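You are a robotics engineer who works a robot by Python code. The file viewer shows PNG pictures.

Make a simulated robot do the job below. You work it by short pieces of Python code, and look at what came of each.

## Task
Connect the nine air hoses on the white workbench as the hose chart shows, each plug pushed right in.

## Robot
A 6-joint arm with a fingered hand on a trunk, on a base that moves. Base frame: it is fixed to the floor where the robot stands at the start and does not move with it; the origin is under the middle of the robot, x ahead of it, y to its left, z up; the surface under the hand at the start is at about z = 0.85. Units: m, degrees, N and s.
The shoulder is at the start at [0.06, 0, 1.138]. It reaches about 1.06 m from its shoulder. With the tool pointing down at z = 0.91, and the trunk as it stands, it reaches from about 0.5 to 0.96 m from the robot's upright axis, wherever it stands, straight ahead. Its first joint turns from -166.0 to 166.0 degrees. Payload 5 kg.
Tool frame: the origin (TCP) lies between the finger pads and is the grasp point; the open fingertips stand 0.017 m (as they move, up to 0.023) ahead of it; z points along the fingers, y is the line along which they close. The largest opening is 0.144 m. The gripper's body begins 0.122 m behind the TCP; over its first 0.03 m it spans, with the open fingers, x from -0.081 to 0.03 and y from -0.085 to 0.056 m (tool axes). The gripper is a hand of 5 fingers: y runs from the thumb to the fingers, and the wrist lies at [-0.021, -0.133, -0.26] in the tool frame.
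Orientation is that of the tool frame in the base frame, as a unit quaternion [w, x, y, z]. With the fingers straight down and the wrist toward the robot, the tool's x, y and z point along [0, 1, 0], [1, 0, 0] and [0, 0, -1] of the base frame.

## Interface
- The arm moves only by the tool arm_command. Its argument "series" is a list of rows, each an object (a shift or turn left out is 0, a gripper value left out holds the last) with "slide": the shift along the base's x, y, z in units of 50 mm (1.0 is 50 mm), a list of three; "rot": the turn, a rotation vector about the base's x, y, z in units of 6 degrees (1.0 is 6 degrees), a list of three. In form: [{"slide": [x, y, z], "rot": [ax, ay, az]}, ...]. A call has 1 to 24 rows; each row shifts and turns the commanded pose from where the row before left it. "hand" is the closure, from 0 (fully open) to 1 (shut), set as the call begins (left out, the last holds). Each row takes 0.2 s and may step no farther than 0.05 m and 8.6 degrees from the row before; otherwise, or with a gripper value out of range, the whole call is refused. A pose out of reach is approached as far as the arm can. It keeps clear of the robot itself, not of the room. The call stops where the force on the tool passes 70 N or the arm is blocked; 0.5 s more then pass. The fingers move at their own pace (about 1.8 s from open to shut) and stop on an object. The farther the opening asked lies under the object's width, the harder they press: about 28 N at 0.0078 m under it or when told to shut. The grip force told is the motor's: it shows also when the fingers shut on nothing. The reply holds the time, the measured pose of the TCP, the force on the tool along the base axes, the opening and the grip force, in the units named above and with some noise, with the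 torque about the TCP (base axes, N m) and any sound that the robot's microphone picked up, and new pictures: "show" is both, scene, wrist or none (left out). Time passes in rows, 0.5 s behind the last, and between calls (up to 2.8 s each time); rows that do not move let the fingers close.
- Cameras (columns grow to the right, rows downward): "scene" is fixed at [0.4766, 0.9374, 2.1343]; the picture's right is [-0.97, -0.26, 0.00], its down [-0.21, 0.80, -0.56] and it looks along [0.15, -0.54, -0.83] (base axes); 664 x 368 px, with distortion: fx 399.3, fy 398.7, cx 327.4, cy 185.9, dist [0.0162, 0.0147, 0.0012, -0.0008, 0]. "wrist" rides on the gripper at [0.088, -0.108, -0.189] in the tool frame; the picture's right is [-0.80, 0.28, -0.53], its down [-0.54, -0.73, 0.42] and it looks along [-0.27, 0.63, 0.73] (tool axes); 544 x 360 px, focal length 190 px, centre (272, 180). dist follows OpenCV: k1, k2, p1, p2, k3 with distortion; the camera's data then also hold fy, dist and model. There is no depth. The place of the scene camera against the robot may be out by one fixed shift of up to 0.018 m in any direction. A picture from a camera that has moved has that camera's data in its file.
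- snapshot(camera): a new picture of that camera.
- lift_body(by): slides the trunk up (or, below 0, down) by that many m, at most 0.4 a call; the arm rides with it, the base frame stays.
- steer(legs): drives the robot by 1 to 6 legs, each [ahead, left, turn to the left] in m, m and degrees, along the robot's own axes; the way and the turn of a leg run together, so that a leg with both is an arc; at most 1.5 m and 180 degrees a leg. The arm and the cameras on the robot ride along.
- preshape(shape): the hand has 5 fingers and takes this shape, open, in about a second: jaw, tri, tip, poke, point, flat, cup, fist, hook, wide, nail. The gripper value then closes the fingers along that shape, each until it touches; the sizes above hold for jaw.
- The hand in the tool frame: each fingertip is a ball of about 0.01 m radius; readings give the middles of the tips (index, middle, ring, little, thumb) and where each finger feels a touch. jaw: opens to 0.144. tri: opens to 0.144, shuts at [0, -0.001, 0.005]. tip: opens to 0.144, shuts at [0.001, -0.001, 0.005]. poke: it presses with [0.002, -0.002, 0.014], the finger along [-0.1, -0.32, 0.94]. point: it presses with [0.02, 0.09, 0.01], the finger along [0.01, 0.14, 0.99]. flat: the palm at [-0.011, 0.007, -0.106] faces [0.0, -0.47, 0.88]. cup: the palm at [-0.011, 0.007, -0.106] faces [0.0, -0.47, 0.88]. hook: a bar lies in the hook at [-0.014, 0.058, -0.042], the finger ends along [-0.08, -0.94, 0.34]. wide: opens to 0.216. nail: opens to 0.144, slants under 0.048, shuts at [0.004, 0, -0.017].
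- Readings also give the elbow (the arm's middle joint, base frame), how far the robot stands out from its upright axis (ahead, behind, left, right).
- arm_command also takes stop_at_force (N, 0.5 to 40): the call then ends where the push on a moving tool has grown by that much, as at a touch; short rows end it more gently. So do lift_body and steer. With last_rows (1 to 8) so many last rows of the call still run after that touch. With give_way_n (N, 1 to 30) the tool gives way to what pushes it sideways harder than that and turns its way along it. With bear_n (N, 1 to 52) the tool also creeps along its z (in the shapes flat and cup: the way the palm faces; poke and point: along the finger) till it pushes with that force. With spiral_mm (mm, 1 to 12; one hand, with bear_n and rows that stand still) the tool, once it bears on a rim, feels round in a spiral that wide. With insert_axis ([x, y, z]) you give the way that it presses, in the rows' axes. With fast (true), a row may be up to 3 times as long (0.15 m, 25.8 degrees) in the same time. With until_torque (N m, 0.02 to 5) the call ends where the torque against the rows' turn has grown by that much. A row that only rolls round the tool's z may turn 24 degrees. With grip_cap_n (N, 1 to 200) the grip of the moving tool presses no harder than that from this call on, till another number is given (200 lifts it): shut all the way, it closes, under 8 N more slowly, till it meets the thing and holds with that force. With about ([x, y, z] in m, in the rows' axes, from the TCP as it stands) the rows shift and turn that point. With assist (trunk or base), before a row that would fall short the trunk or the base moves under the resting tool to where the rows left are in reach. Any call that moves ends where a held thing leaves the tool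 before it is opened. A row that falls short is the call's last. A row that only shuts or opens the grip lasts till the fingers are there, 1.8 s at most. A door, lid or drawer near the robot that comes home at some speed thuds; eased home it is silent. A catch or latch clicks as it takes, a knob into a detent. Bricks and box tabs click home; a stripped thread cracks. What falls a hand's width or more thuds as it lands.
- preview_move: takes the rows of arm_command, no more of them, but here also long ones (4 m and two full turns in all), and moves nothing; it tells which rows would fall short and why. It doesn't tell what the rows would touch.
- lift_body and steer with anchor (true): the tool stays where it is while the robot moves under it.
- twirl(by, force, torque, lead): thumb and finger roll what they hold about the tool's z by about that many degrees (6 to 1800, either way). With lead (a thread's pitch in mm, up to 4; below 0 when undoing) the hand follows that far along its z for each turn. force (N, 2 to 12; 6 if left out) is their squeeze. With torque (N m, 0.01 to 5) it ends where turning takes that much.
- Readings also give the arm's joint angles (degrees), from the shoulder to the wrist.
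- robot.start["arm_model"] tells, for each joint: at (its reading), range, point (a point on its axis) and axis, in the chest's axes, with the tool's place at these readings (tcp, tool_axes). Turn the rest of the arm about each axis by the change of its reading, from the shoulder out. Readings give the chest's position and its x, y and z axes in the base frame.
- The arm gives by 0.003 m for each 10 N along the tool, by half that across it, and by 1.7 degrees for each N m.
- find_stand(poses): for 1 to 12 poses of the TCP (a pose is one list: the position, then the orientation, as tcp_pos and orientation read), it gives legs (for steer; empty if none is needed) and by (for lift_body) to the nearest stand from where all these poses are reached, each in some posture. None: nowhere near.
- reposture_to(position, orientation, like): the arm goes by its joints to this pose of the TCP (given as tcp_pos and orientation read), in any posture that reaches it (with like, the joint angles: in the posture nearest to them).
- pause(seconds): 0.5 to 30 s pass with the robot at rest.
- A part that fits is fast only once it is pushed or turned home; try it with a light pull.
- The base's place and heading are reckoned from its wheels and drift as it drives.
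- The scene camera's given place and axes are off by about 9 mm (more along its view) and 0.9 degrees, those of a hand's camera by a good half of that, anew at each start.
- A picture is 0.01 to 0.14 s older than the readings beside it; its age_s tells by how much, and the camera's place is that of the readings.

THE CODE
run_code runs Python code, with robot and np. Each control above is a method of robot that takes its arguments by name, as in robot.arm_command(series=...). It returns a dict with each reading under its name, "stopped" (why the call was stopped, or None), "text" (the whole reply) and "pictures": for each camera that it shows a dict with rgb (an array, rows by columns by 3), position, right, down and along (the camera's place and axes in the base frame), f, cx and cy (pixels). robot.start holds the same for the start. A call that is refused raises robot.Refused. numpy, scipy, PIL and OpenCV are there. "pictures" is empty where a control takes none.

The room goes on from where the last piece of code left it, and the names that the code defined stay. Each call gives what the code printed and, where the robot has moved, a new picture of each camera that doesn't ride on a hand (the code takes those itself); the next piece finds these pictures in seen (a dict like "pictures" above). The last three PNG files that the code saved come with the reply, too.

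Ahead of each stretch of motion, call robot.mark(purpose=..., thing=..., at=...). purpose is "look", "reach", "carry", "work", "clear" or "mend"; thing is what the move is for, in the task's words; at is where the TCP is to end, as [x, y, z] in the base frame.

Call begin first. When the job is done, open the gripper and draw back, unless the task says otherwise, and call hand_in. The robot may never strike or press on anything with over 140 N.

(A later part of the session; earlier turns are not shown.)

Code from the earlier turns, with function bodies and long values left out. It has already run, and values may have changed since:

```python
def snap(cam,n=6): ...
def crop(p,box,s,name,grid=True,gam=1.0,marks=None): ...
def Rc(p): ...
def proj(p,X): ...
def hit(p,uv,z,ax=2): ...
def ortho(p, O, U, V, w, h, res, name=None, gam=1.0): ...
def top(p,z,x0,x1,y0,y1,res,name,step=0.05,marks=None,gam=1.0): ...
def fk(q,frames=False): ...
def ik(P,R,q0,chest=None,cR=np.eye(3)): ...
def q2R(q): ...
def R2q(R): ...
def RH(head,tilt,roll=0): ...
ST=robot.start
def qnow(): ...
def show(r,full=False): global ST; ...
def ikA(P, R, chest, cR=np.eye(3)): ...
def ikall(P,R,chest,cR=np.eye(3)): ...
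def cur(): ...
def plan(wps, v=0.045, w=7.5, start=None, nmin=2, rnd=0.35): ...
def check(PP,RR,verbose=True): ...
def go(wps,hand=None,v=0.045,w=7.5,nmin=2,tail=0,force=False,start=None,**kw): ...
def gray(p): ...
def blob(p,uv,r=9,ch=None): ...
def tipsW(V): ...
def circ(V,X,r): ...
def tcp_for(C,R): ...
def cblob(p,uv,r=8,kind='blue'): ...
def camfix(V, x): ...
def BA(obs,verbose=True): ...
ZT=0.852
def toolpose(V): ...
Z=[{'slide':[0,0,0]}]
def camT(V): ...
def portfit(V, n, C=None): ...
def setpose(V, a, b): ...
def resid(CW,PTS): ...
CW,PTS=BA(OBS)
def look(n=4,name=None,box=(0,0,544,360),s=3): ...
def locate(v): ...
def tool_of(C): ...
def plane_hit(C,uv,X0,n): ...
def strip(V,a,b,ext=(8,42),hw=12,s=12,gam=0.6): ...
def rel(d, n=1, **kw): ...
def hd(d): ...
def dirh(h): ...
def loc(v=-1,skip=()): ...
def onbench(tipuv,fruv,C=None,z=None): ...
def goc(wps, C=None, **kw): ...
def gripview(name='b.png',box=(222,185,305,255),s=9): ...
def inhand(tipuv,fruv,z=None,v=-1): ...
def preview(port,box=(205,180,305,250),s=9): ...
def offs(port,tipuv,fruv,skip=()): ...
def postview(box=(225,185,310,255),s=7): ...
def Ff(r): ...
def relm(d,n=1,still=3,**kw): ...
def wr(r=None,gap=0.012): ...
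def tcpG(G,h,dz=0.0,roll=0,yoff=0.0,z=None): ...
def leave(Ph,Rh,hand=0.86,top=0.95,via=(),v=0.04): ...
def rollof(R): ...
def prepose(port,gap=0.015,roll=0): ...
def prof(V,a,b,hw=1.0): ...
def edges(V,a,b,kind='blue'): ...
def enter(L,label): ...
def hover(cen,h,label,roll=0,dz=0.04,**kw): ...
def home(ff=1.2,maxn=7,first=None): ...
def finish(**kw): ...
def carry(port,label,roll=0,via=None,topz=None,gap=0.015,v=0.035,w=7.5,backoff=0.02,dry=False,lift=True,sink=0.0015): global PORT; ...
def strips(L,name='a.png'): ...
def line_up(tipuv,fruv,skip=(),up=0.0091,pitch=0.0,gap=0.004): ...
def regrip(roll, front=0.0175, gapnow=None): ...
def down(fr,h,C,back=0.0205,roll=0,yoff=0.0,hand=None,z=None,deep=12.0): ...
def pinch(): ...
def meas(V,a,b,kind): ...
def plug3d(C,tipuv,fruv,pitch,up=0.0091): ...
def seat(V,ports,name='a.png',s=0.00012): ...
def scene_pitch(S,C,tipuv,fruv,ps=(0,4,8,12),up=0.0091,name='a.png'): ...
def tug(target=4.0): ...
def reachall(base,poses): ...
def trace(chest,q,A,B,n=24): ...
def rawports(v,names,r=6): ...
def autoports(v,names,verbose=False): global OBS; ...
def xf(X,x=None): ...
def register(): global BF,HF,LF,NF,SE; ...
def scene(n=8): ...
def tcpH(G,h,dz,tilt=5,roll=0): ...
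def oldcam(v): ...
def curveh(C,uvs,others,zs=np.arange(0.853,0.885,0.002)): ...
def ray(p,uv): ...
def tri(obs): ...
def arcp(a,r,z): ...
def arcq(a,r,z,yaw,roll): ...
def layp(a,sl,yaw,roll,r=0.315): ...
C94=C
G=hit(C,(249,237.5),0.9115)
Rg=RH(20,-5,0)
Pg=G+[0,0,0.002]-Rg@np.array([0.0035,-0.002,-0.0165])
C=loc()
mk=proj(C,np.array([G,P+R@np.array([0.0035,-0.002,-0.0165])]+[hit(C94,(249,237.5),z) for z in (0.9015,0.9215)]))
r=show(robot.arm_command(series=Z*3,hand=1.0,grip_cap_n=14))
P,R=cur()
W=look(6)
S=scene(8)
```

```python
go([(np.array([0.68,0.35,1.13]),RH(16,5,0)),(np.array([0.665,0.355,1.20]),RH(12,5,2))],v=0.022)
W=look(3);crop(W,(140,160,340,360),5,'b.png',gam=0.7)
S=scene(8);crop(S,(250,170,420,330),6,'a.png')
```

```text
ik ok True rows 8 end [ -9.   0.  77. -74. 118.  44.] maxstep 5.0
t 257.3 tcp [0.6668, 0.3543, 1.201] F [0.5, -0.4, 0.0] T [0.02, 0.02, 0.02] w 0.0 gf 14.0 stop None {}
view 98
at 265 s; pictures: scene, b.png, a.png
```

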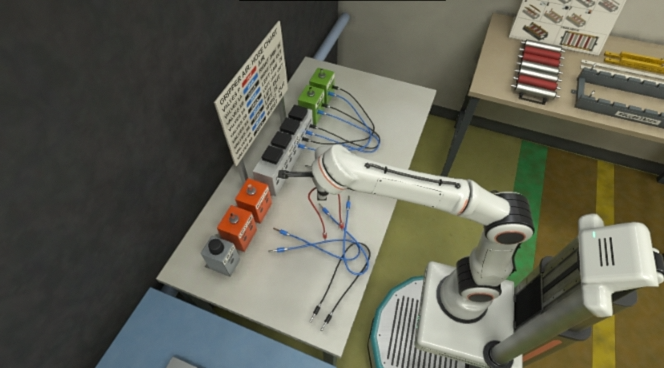

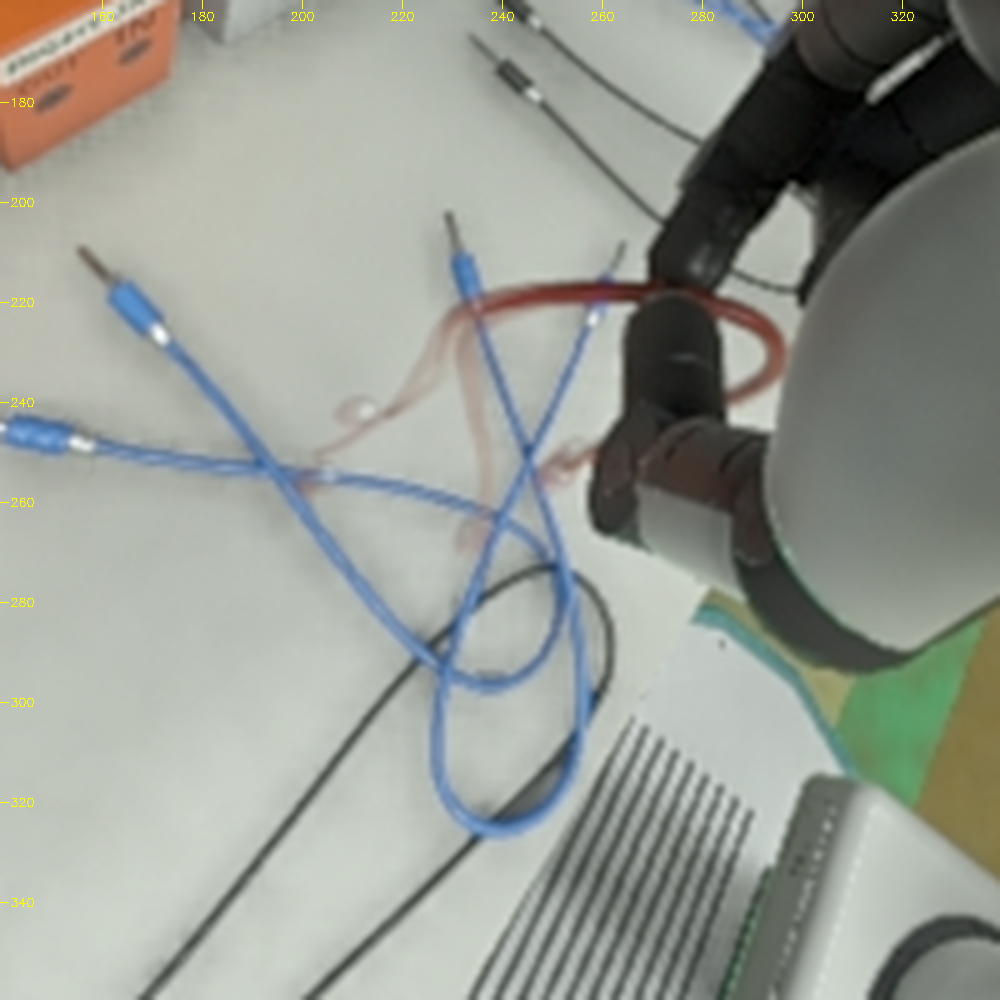

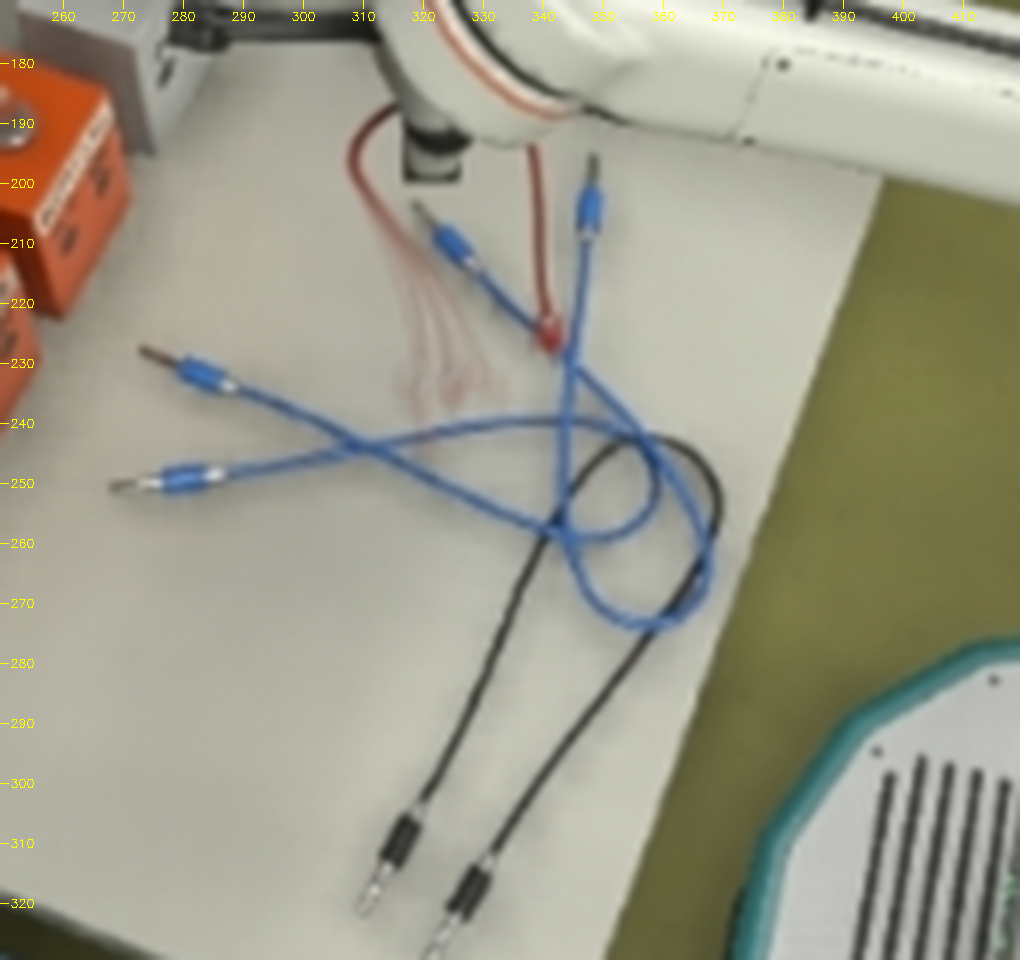

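```python
W=look(8);crop(W,(180,200,300,300),9,'b.png',gam=0.7)
S=scene(12);crop(S,(300,180,370,260),12,'a.png');top(S,0.86,0.42,1.0,0.1,0.72,0.0006,'c.png')
C=camfix(W,CW)
```

```text
view 99
at 265 s; pictures: b.png, a.png, c.png
```

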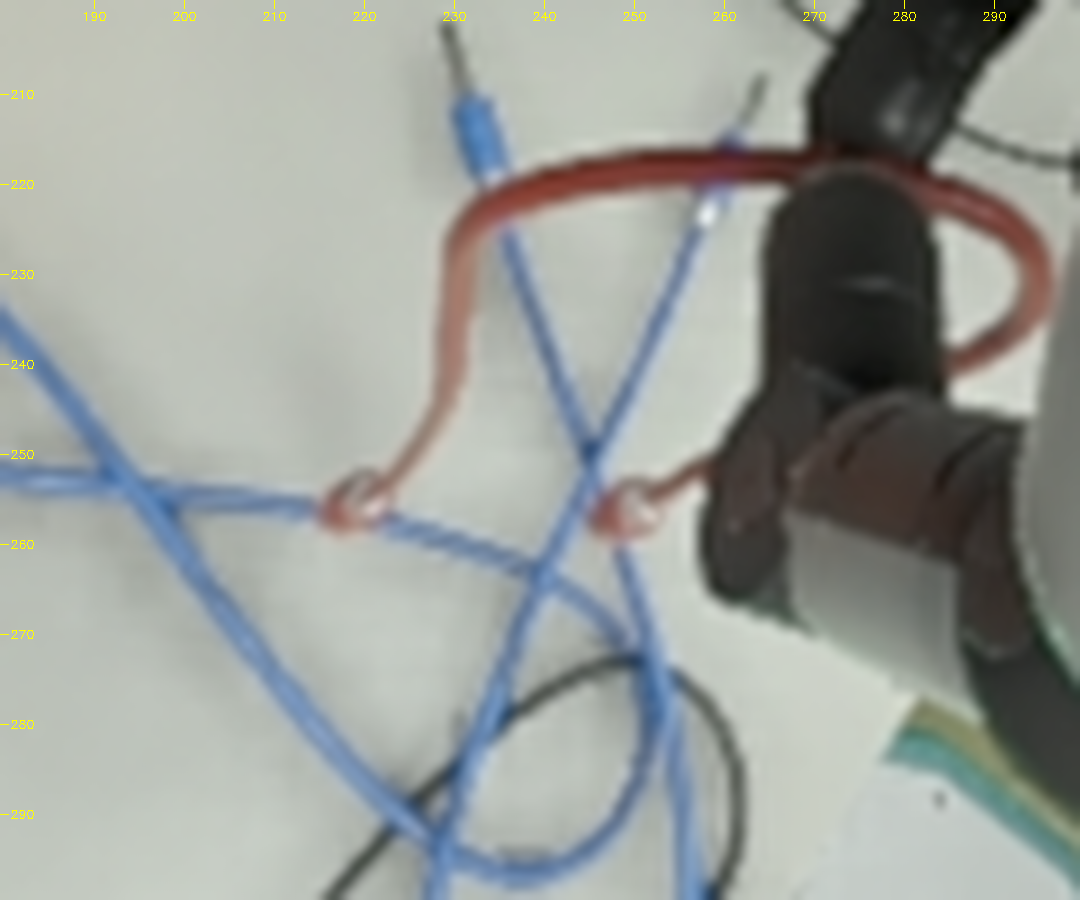

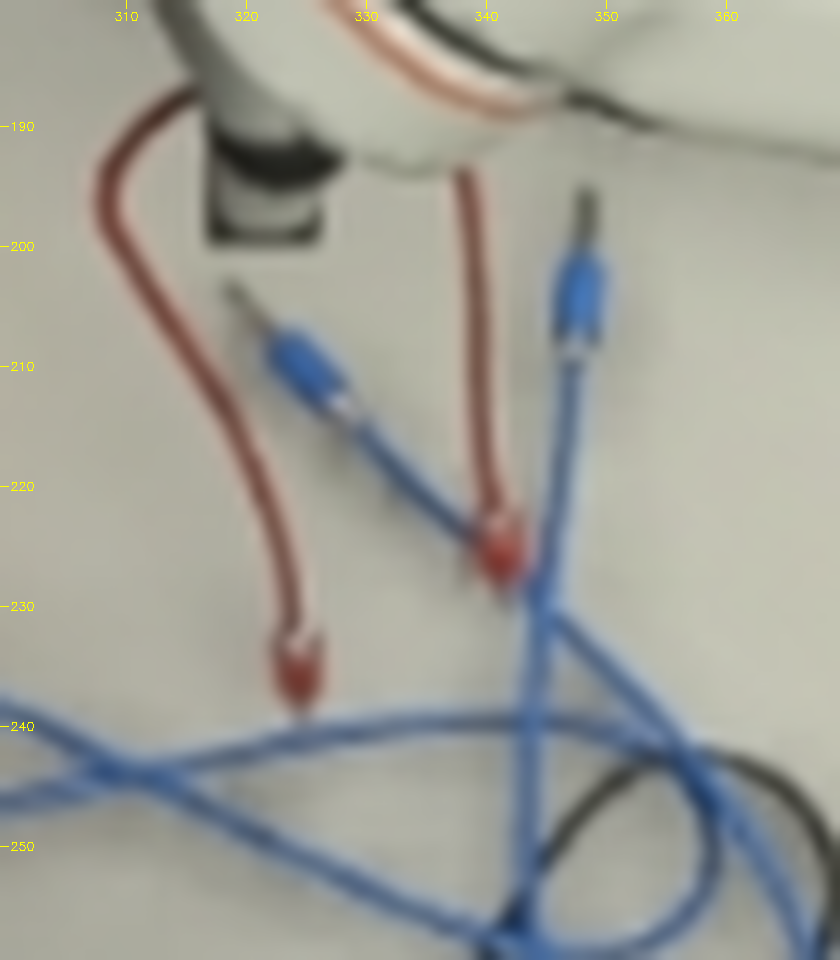

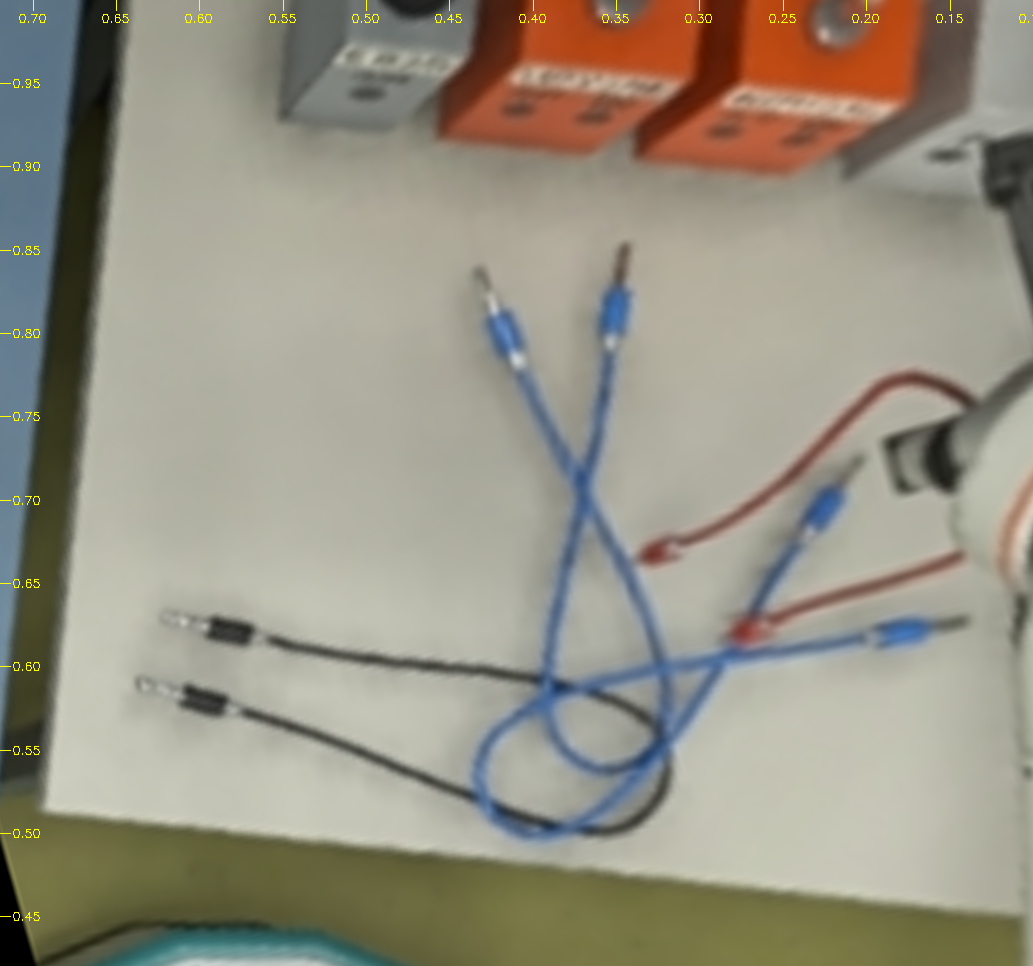

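```python
for a,b in [((218,255.5),(324.3,236)),((248.5,256.5),(341,225.5))]:
    X,e=tri([(C,a),(S,b)]);print(X,e,X-cur()[0])
hdg=43
T=np.array([0.745,0.515,0.853]);dl=dirh(hdg);print(dl)
def layp(a,sl,yaw,roll,r=0.325):
    ap=T+sl*dl-r*np.sin(np.radians(a))*dl+np.array([0,0,r*np.cos(np.radians(a))]);ap[2]=max(ap[2],ZT+0.012)
    R=RH(yaw,5,roll);return ap-R@np.array([0.0035,-0.002,-0.0165]),R
for ro in (10,18,25):
    wps=[(np.array([0.70,0.44,1.21]),RH(-12,5,ro*0.6)),layp(0,0,-30,ro,0.355),layp(15,0,-42,ro,0.335),layp(35,0.02,-47,ro*0.9),layp(55,0.07,-47,ro*0.6),layp(75,0.13,-47,ro*0.2),layp(88,0.185,-47,0)]
    rows,PP,RR=plan(wps,0.035,7.5);ok=check(PP,RR)
    q=qnow();Q=[]
    for P_,R_ in zip(PP[1:],RR[1:]): q,e=ik(P_,R_,q);Q.append(q)
    if ok: print(np.round(Q).astype(int)[::2])
    print(robot.preview_move(series=rows[:24])['text'][:200])
print([w[0] for w in wps])
```

```text
[0.6624 0.3481 0.9015] [array([ 0.2, -0. ]), array([-0.1,  0.1])] [-0.0044 -0.0062 -0.2995]
[0.6111 0.3228 0.9569] [array([-0.1,  0. ]), array([ 0.1, -0.1])] [-0.0557 -0.0315 -0.2441]
[0.7314 0.682  0.    ]
ik ok False rows 22 end [ -15.   25.   96. -524.  609. -344.] maxstep 360.0
would fall short: row 5, 6, 7 (row 5: joint 5 at its end (1 is at the shoulder); short by 0.023 m and 5.0 degrees; another posture of the arm reaches the last pose; with assist the robot looks for a p
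ik ok False rows 22 end [  -15.    25.    96. -2576.  2631. -2397.] maxstep 9701.8
would fall short: row 5, 6, 7 (row 5: joint 5 at its end (1 is at the shoulder); short by 0.01 m and 2.0 degrees; another posture of the arm reaches the last pose; with assist the robot looks for a pl
ik ok False rows 22 end [   -15.     25.     96.  13984. -13929.  14163.] maxstep 15508.1
would fall short: row 6, 7 (row 6: joint 5 at its end (1 is at the shoulder); short by 0.021 m and 4.0 degrees; another posture of the arm reaches the last pose; with assist the robot looks for a plac
[array([0.7 , 0.44, 1.21]), array([0.7459, 0.5206, 1.192 ]), array([0.6836, 0.4611, 1.1606]), array([0.6252, 0.4061, 1.103 ]), array([0.6018, 0.3843, 1.0227]), array([0.6087, 0.3907, 0.9203]), array([0.6399, 0.4198, 0.8476])]
at 265 s; pictures: scene
```

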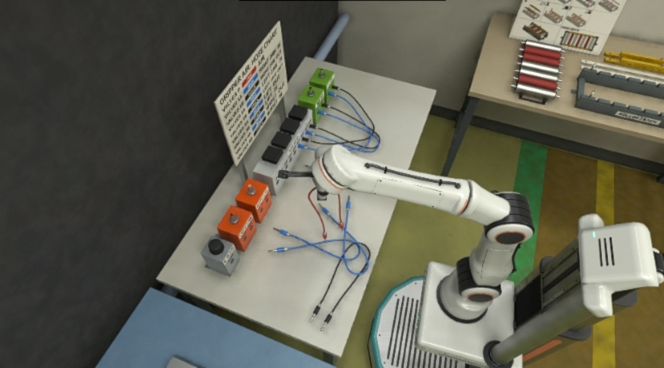

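```python
hdg=49
T=np.array([0.715,0.48,0.853]);dl=dirh(hdg)
for y0,ro in ((-20,14),(-20,20),(-10,14)):
    wps=[(np.array([0.68,0.40,1.215]),RH(0,5,ro*0.5)),layp(0,0,y0,ro,0.37),layp(14,0,-34,ro,0.345),layp(32,0.025,-41,ro*0.9,0.335),layp(50,0.085,-41,ro*0.6,0.33)]
    rows,PP,RR=plan(wps,0.03,7.5);ok=check(PP,RR)
    q=qnow();Q=[]
    for P_,R_ in zip(PP[1:],RR[1:]): q,e=ik(P_,R_,q);Q.append(q)
    if ok: print(np.round(Q).astype(int)[::2])
    print(robot.preview_move(series=rows[:24])['text'][:200])
print([w[0] for w in wps])
```

```text
ik ok False rows 16 end [   -7.     2.    94. -1596.  1672. -1435.] maxstep 1440.0
would fall short: row 5, 6 (row 5: joint 5 at its end (1 is at the shoulder); short by 0.011 m and 2.0 degrees; another posture of the arm reaches the last pose; with assist the robot looks for a plac
ik ok False rows 16 end [   -6.     0.    96. -1503.  1564. -1345.] maxstep 1432.1
would fall short: row 6 (row 6: joint 5 at its end (1 is at the shoulder); short by 0.008 m and 3.0 degrees; another posture of the arm reaches the last pose; with assist the robot looks for a place f
ik ok False rows 16 end [ -7.   2.  94. -68. 128.  93.] maxstep 15.7
would fall short: row 7 (row 7: joint 5 at its end (1 is at the shoulder); short by 0.006 m and 4.0 degrees; another posture of the arm reaches the last pose; with assist the robot looks for a place f
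[array([0.68 , 0.4  , 1.215]), array([0.7133, 0.4824, 1.2063]), array([0.6597, 0.4199, 1.171 ]), array([0.6145, 0.3675, 1.1203]), array([0.6037, 0.3551, 1.0483])]
at 265 s; pictures: scene
```

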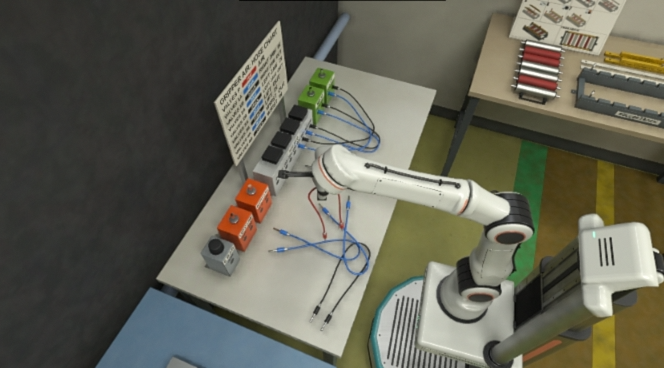

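```python
def layp(a,sl,yaw,roll,r=0.325,tilt=5):
    ap=T+sl*dl-r*np.sin(np.radians(a))*dl+np.array([0,0,r*np.cos(np.radians(a))]);ap[2]=max(ap[2],ZT+0.012)
    R=RH(yaw,tilt,roll);return ap-R@np.array([0.0035,-0.002,-0.0165]),R
for y0,ro,ti in ((0,10,10),(-8,14,14),(0,14,5)):
    wps=[(np.array([0.68,0.40,1.215]),RH(6,7,ro*0.5)),layp(0,0,y0,ro,0.37,ti),layp(14,0,y0-16,ro+3,0.345,ti),layp(32,0.025,-36,ro,0.335,(ti+5)/2),layp(50,0.085,-41,ro*0.6,0.33)]
    rows,PP,RR=plan(wps,0.03,7.5);ok=check(PP,RR)
    q=qnow();Q=[]
    for P_,R_ in zip(PP[1:],RR[1:]): q,e=ik(P_,R_,q);Q.append(q)
    if ok: print(np.round(Q).astype(int)[2:10])
    print(robot.preview_move(series=rows[:24])['text'][:200])
```

```text
ik ok True rows 16 end [ -8.   3.  93. -71. 131.  92.] maxstep 7.3
[[-14   7  66 -80 130  46]
 [-17  11  61 -82 134  47]
 [-19  14  57 -84 138  49]
 [-20  15  55 -83 139  51]
 [-19  14  59 -82 139  56]
 [-17   9  66 -79 137  62]
 [-15   5  73 -76 134  68]
 [-13   3  77 -76 135  72]]
every row is in reach
fingertips at the last pose, as now bent (base frame): [[0.599, 0.345, 1.063], [0.584, 0.363, 1.131], [0.567, 0.381, 1.138], [0.556, 0.393, 1.144], [0.611, 0.362, 1.067]]
ik ok True rows 16 end [ -7.   2.  94. -68. 128.  93.] maxstep 7.3
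[[-13   7  65 -78 130  46]
 [-16  10  61 -80 134  51]
 [-19  13  58 -81 137  57]
 [-19  14  57 -79 137  63]
 [-19  12  61 -78 137  68]
 [-17   8  68 -75 134  74]
 [-14   3  75 -72 131  80]
 [-12   1  79 -72 131  83]]
every row is in reach
fingertips at the last pose, as now bent (base frame): [[0.599, 0.345, 1.063], [0.583, 0.361, 1.131], [0.565, 0.379, 1.138], [0.554, 0.391, 1.144], [0.611, 0.362, 1.068]]
ik ok True rows 16 end [ -7.   2.  94. -68. 128.  93.] maxstep 8.7
[[-13   7  65 -78 131  44]
 [-15  12  58 -82 138  43]
 [-17  17  52 -85 145  40]
 [-17  20  48 -87 149  38]
 [-16  17  52 -84 148  44]
 [-14  12  61 -79 143  53]
 [-11   7  69 -74 139  60]
 [-10   4  74 -73 138  65]]
every row is in reach
fingertips at the last pose, as now bent (base frame): [[0.6, 0.345, 1.063], [0.583, 0.361, 1.131], [0.565, 0.379, 1.138], [0.554, 0.39, 1.144], [0.611, 0.362, 1.068]]
at 265 s; pictures: scene
```

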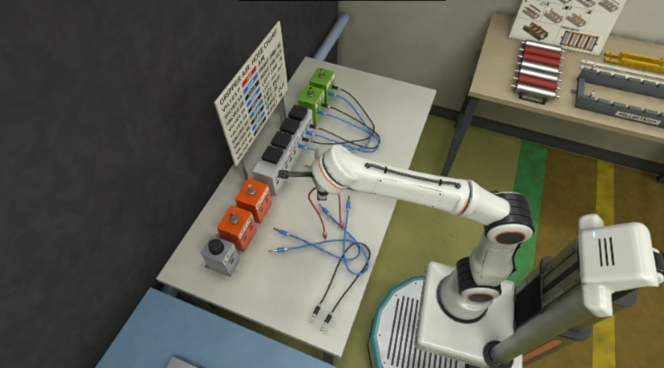

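```python
T=np.array([0.73,0.495,0.853])
def pp(back,h,yaw,roll,tilt):
    R=RH(yaw,tilt,roll);return T-back*dl+[0,0,h]-R@np.array([0.0035,-0.002,-0.0165]),R
wps=[(np.array([0.675,0.38,1.228]),RH(8,8,4)),pp(0.01,0.385,-4,12,13),pp(0.015,0.35,-14,15,14),pp(0.04,0.295,-28,16,12),pp(0.10,0.245,-38,13,8),pp(0.145,0.185,-41,9,5)]
rows,PP,RR=plan(wps,0.028,7.5);ok=check(PP,RR);tx=robot.preview_move(series=rows[:24])['text'];print(tx[:200])
if ok and 'every row' in tx:
    robot.mark(purpose='mend',thing='red hose, laid in the free corner',at=[0.655,0.41,0.848])
    go(wps,v=0.028)
    W=look(4);crop(W,(0,0,544,360),2,'b.png',gam=0.7)
    S=scene(8);top(S,0.86,0.42,1.0,0.1,0.72,0.0006,'c.png')
```

```text
ik ok True rows 17 end [-10.   8.  91. -65. 125.  99.] maxstep 12.8
every row is in reach
fingertips at the last pose, as now bent (base frame): [[0.629, 0.377, 1.036], [0.612, 0.393, 1.104], [0.595, 0.41, 1.111], [0.583, 0.422, 1.117], [0.641, 0.394, 1.041]]
ik ok True rows 17 end [-10.   8.  91. -65. 125.  99.] maxstep 12.8
t 268.4 tcp [0.6322, 0.3875, 1.0198] F [-0.2, -0.4, 0.2] T [0.01, 0.01, 0.02] w 0.0 gf 13.6 stop None {}
view 100
at 270 s; pictures: scene, b.png, c.png
```

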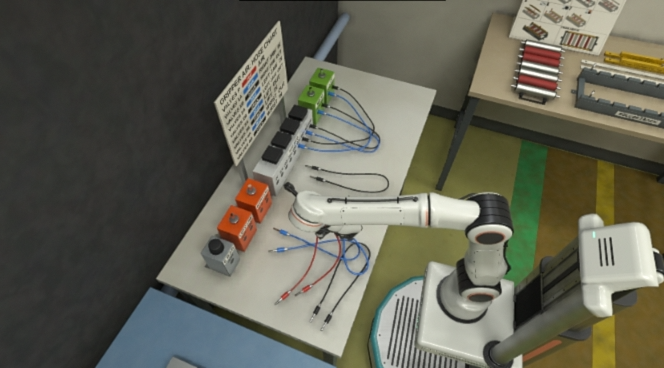

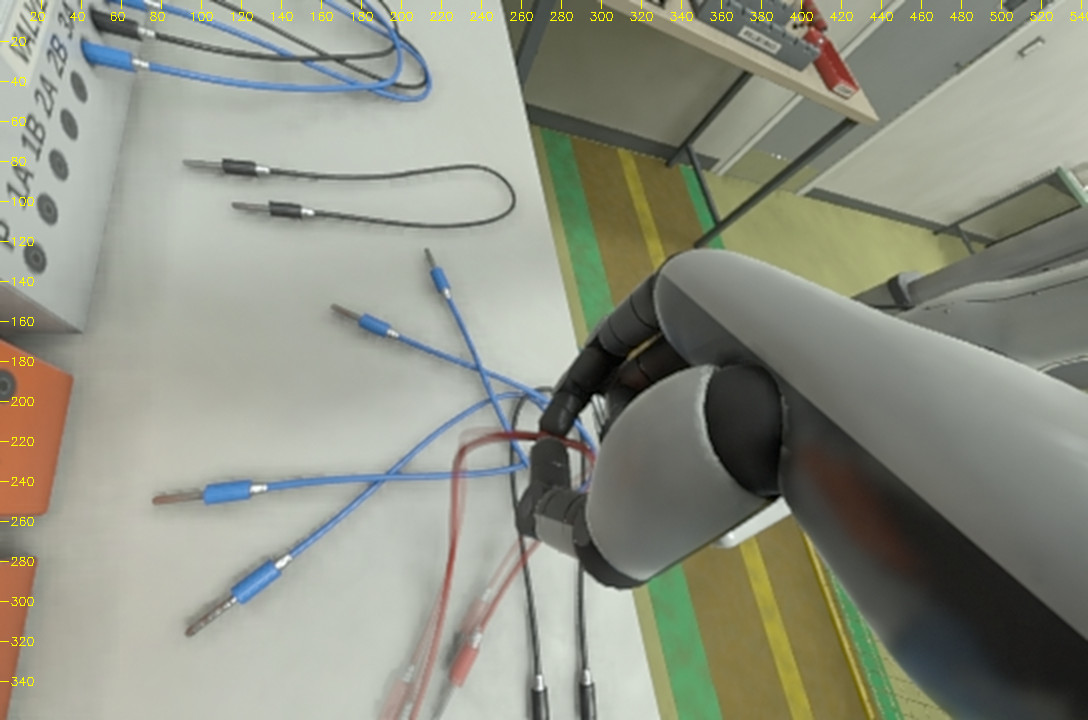

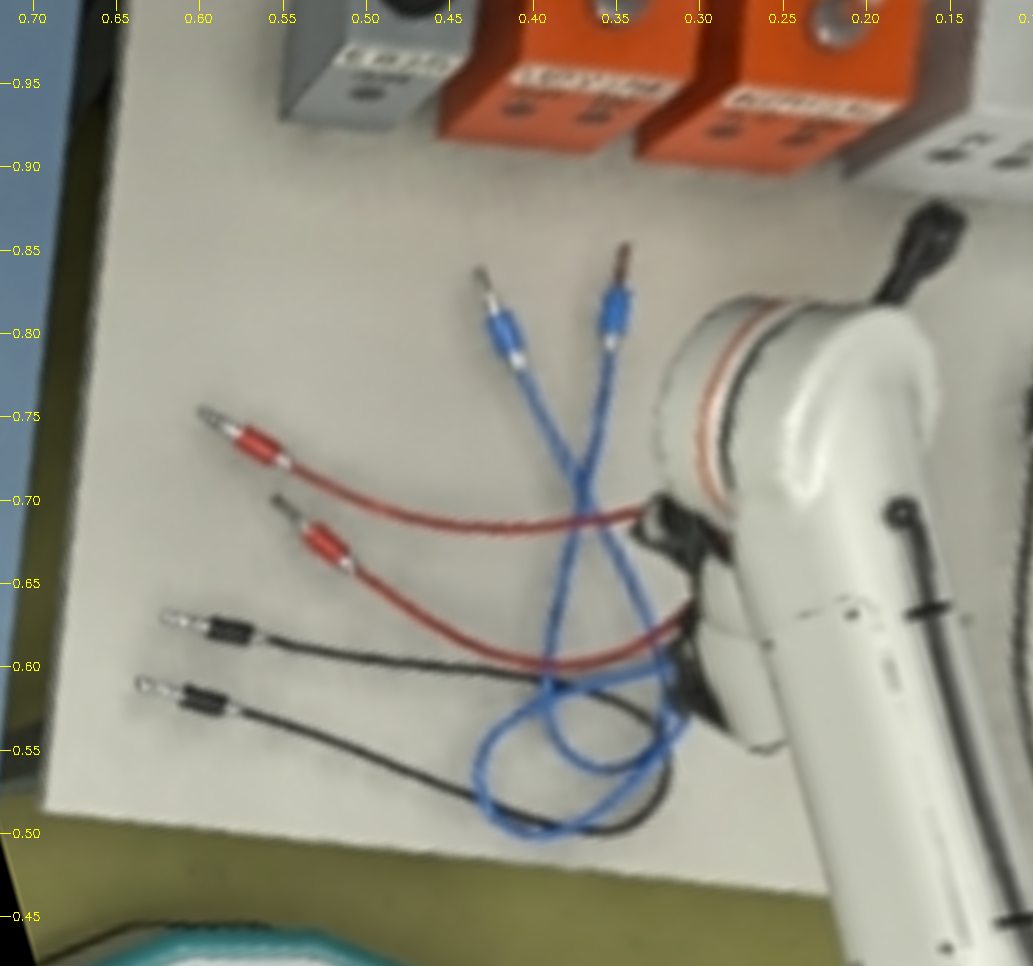

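```python
wps=[(np.array([0.618,0.398,0.96]),RH(-55,5,8)),(np.array([0.622,0.408,0.895]),RH(-62,5,4))]
go(wps,v=0.025)
S=scene(8);top(S,0.86,0.42,1.0,0.1,0.72,0.0006,'c.png')
```

```text
ik ok True rows 7 end [-11.  19.  96. -53. 118. 127.] maxstep 6.8
t 271.8 tcp [0.6231, 0.4072, 0.8967] F [0.7, -0.5, -1.0] T [0.0, 0.0, 0.01] w 0.0 gf 14.1 stop None {}
at 272 s; pictures: scene, c.png
```

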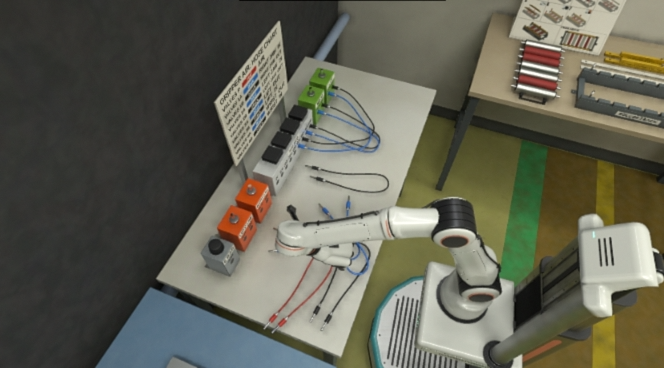

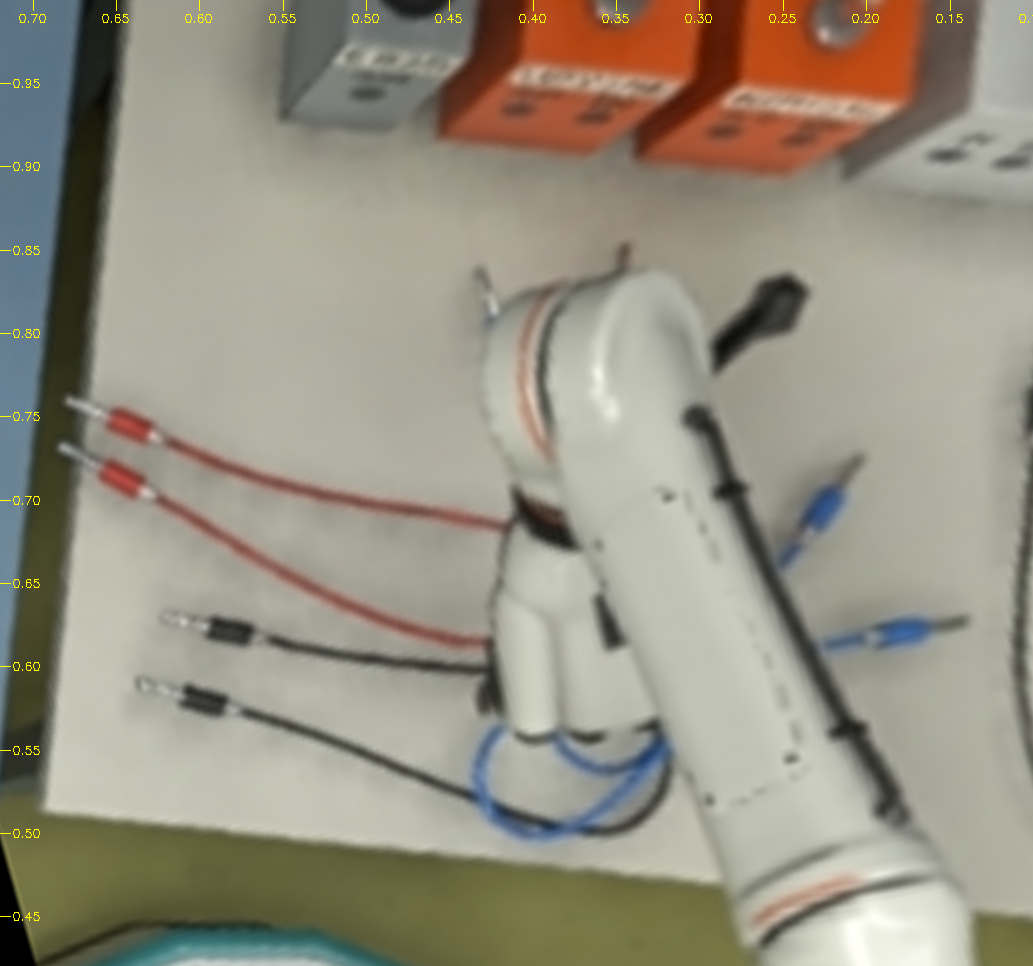

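```python
wps=[(np.array([0.655,0.39,0.89]),RH(-56,5,3)),(np.array([0.672,0.378,0.870]),RH(-52,5,0))]
go(wps,v=0.02)
S=scene(8);top(S,0.86,0.42,1.0,0.1,0.72,0.0006,'c.png')
W=look(4);crop(W,(100,100,400,360),3,'b.png',gam=0.7)
```

```text
ik ok True rows 5 end [-10.  28.  88. -60. 118. 117.] maxstep 2.8
t 273.3 tcp [0.6729, 0.3785, 0.8722] F [1.0, 0.5, -0.4] T [0.01, 0.02, 0.02] w 0.0 gf 14.0 stop None {}
view 101
at 273 s; pictures: scene, c.png, b.png
```

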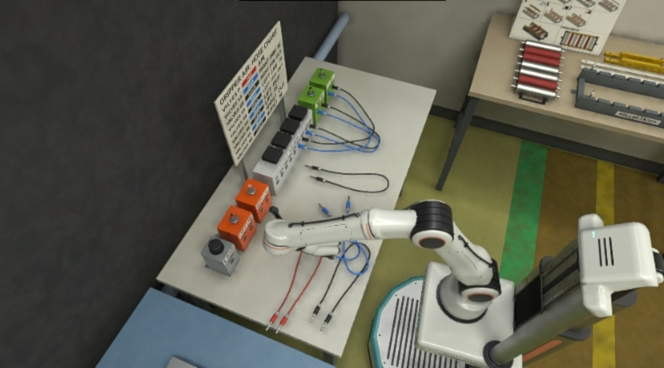

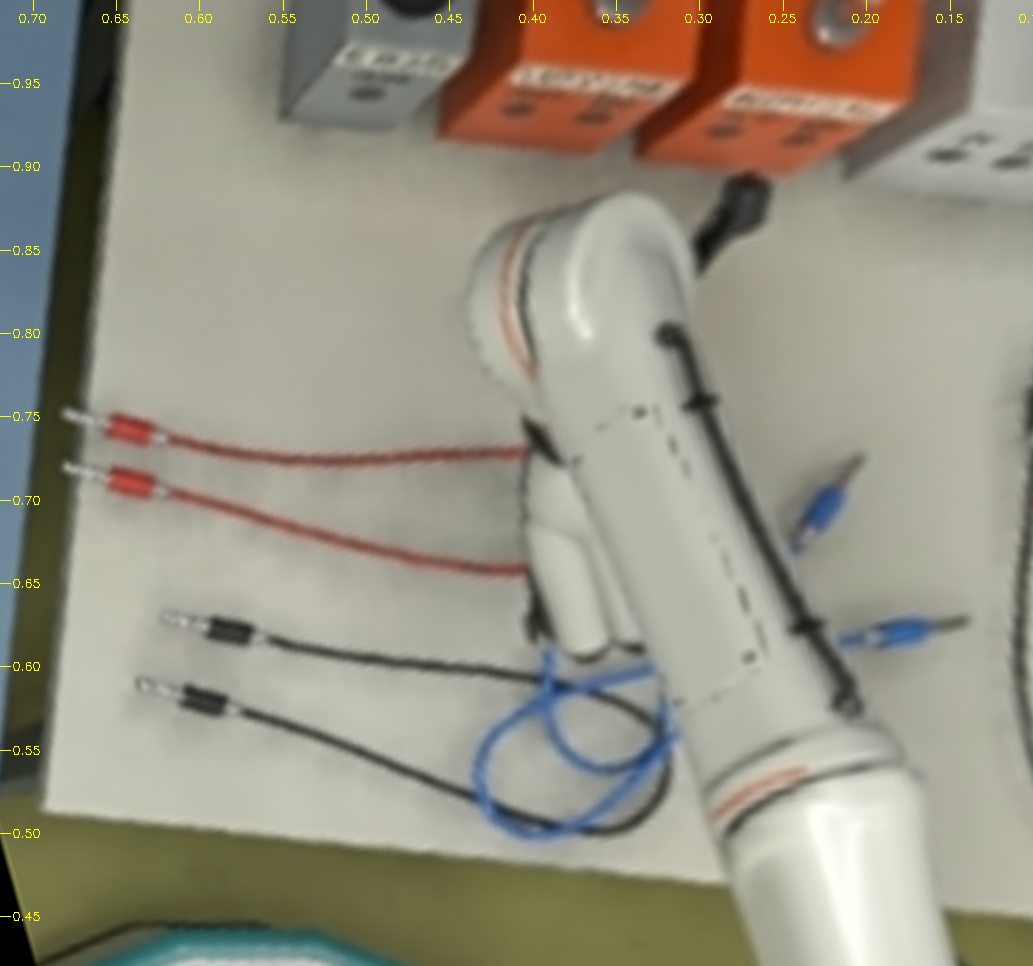

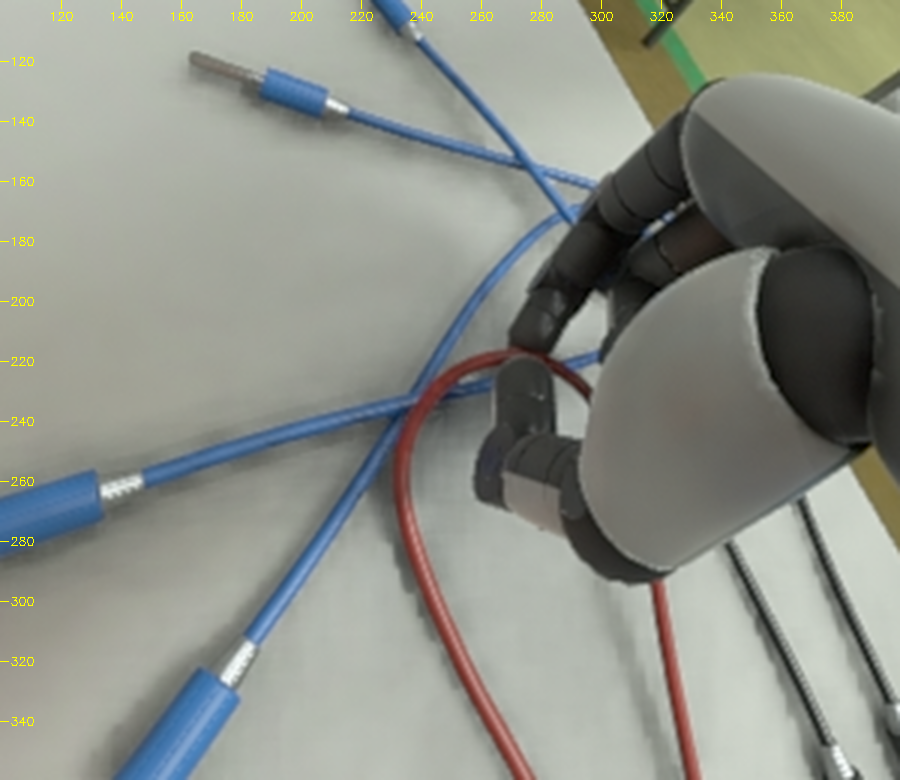

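```python
W=hover([0.788,0.047],-3,'black plug for VALVES 2B',roll=0,hand=0.86,via=[(np.array([0.70,0.30,0.95]),RH(-40,10,0)),(np.array([0.755,0.12,0.95]),RH(-12,21,0))],v=0.045)
S=scene(8);top(S,0.86,0.42,1.0,-0.05,0.72,0.0006,'c.png')
```

```text
ik ok True rows 11 end [ 23.  21. 100. -62.  40. 106.] maxstep 12.4
t 276.9 tcp [0.7844, 0.0456, 0.8853] F [0.3, -0.6, 1.1] T [0.01, -0.02, 0.01] w 0.0211 gf 0.1 stop None {}
view 102
at 277 s; pictures: scene, b.png, c.png
```

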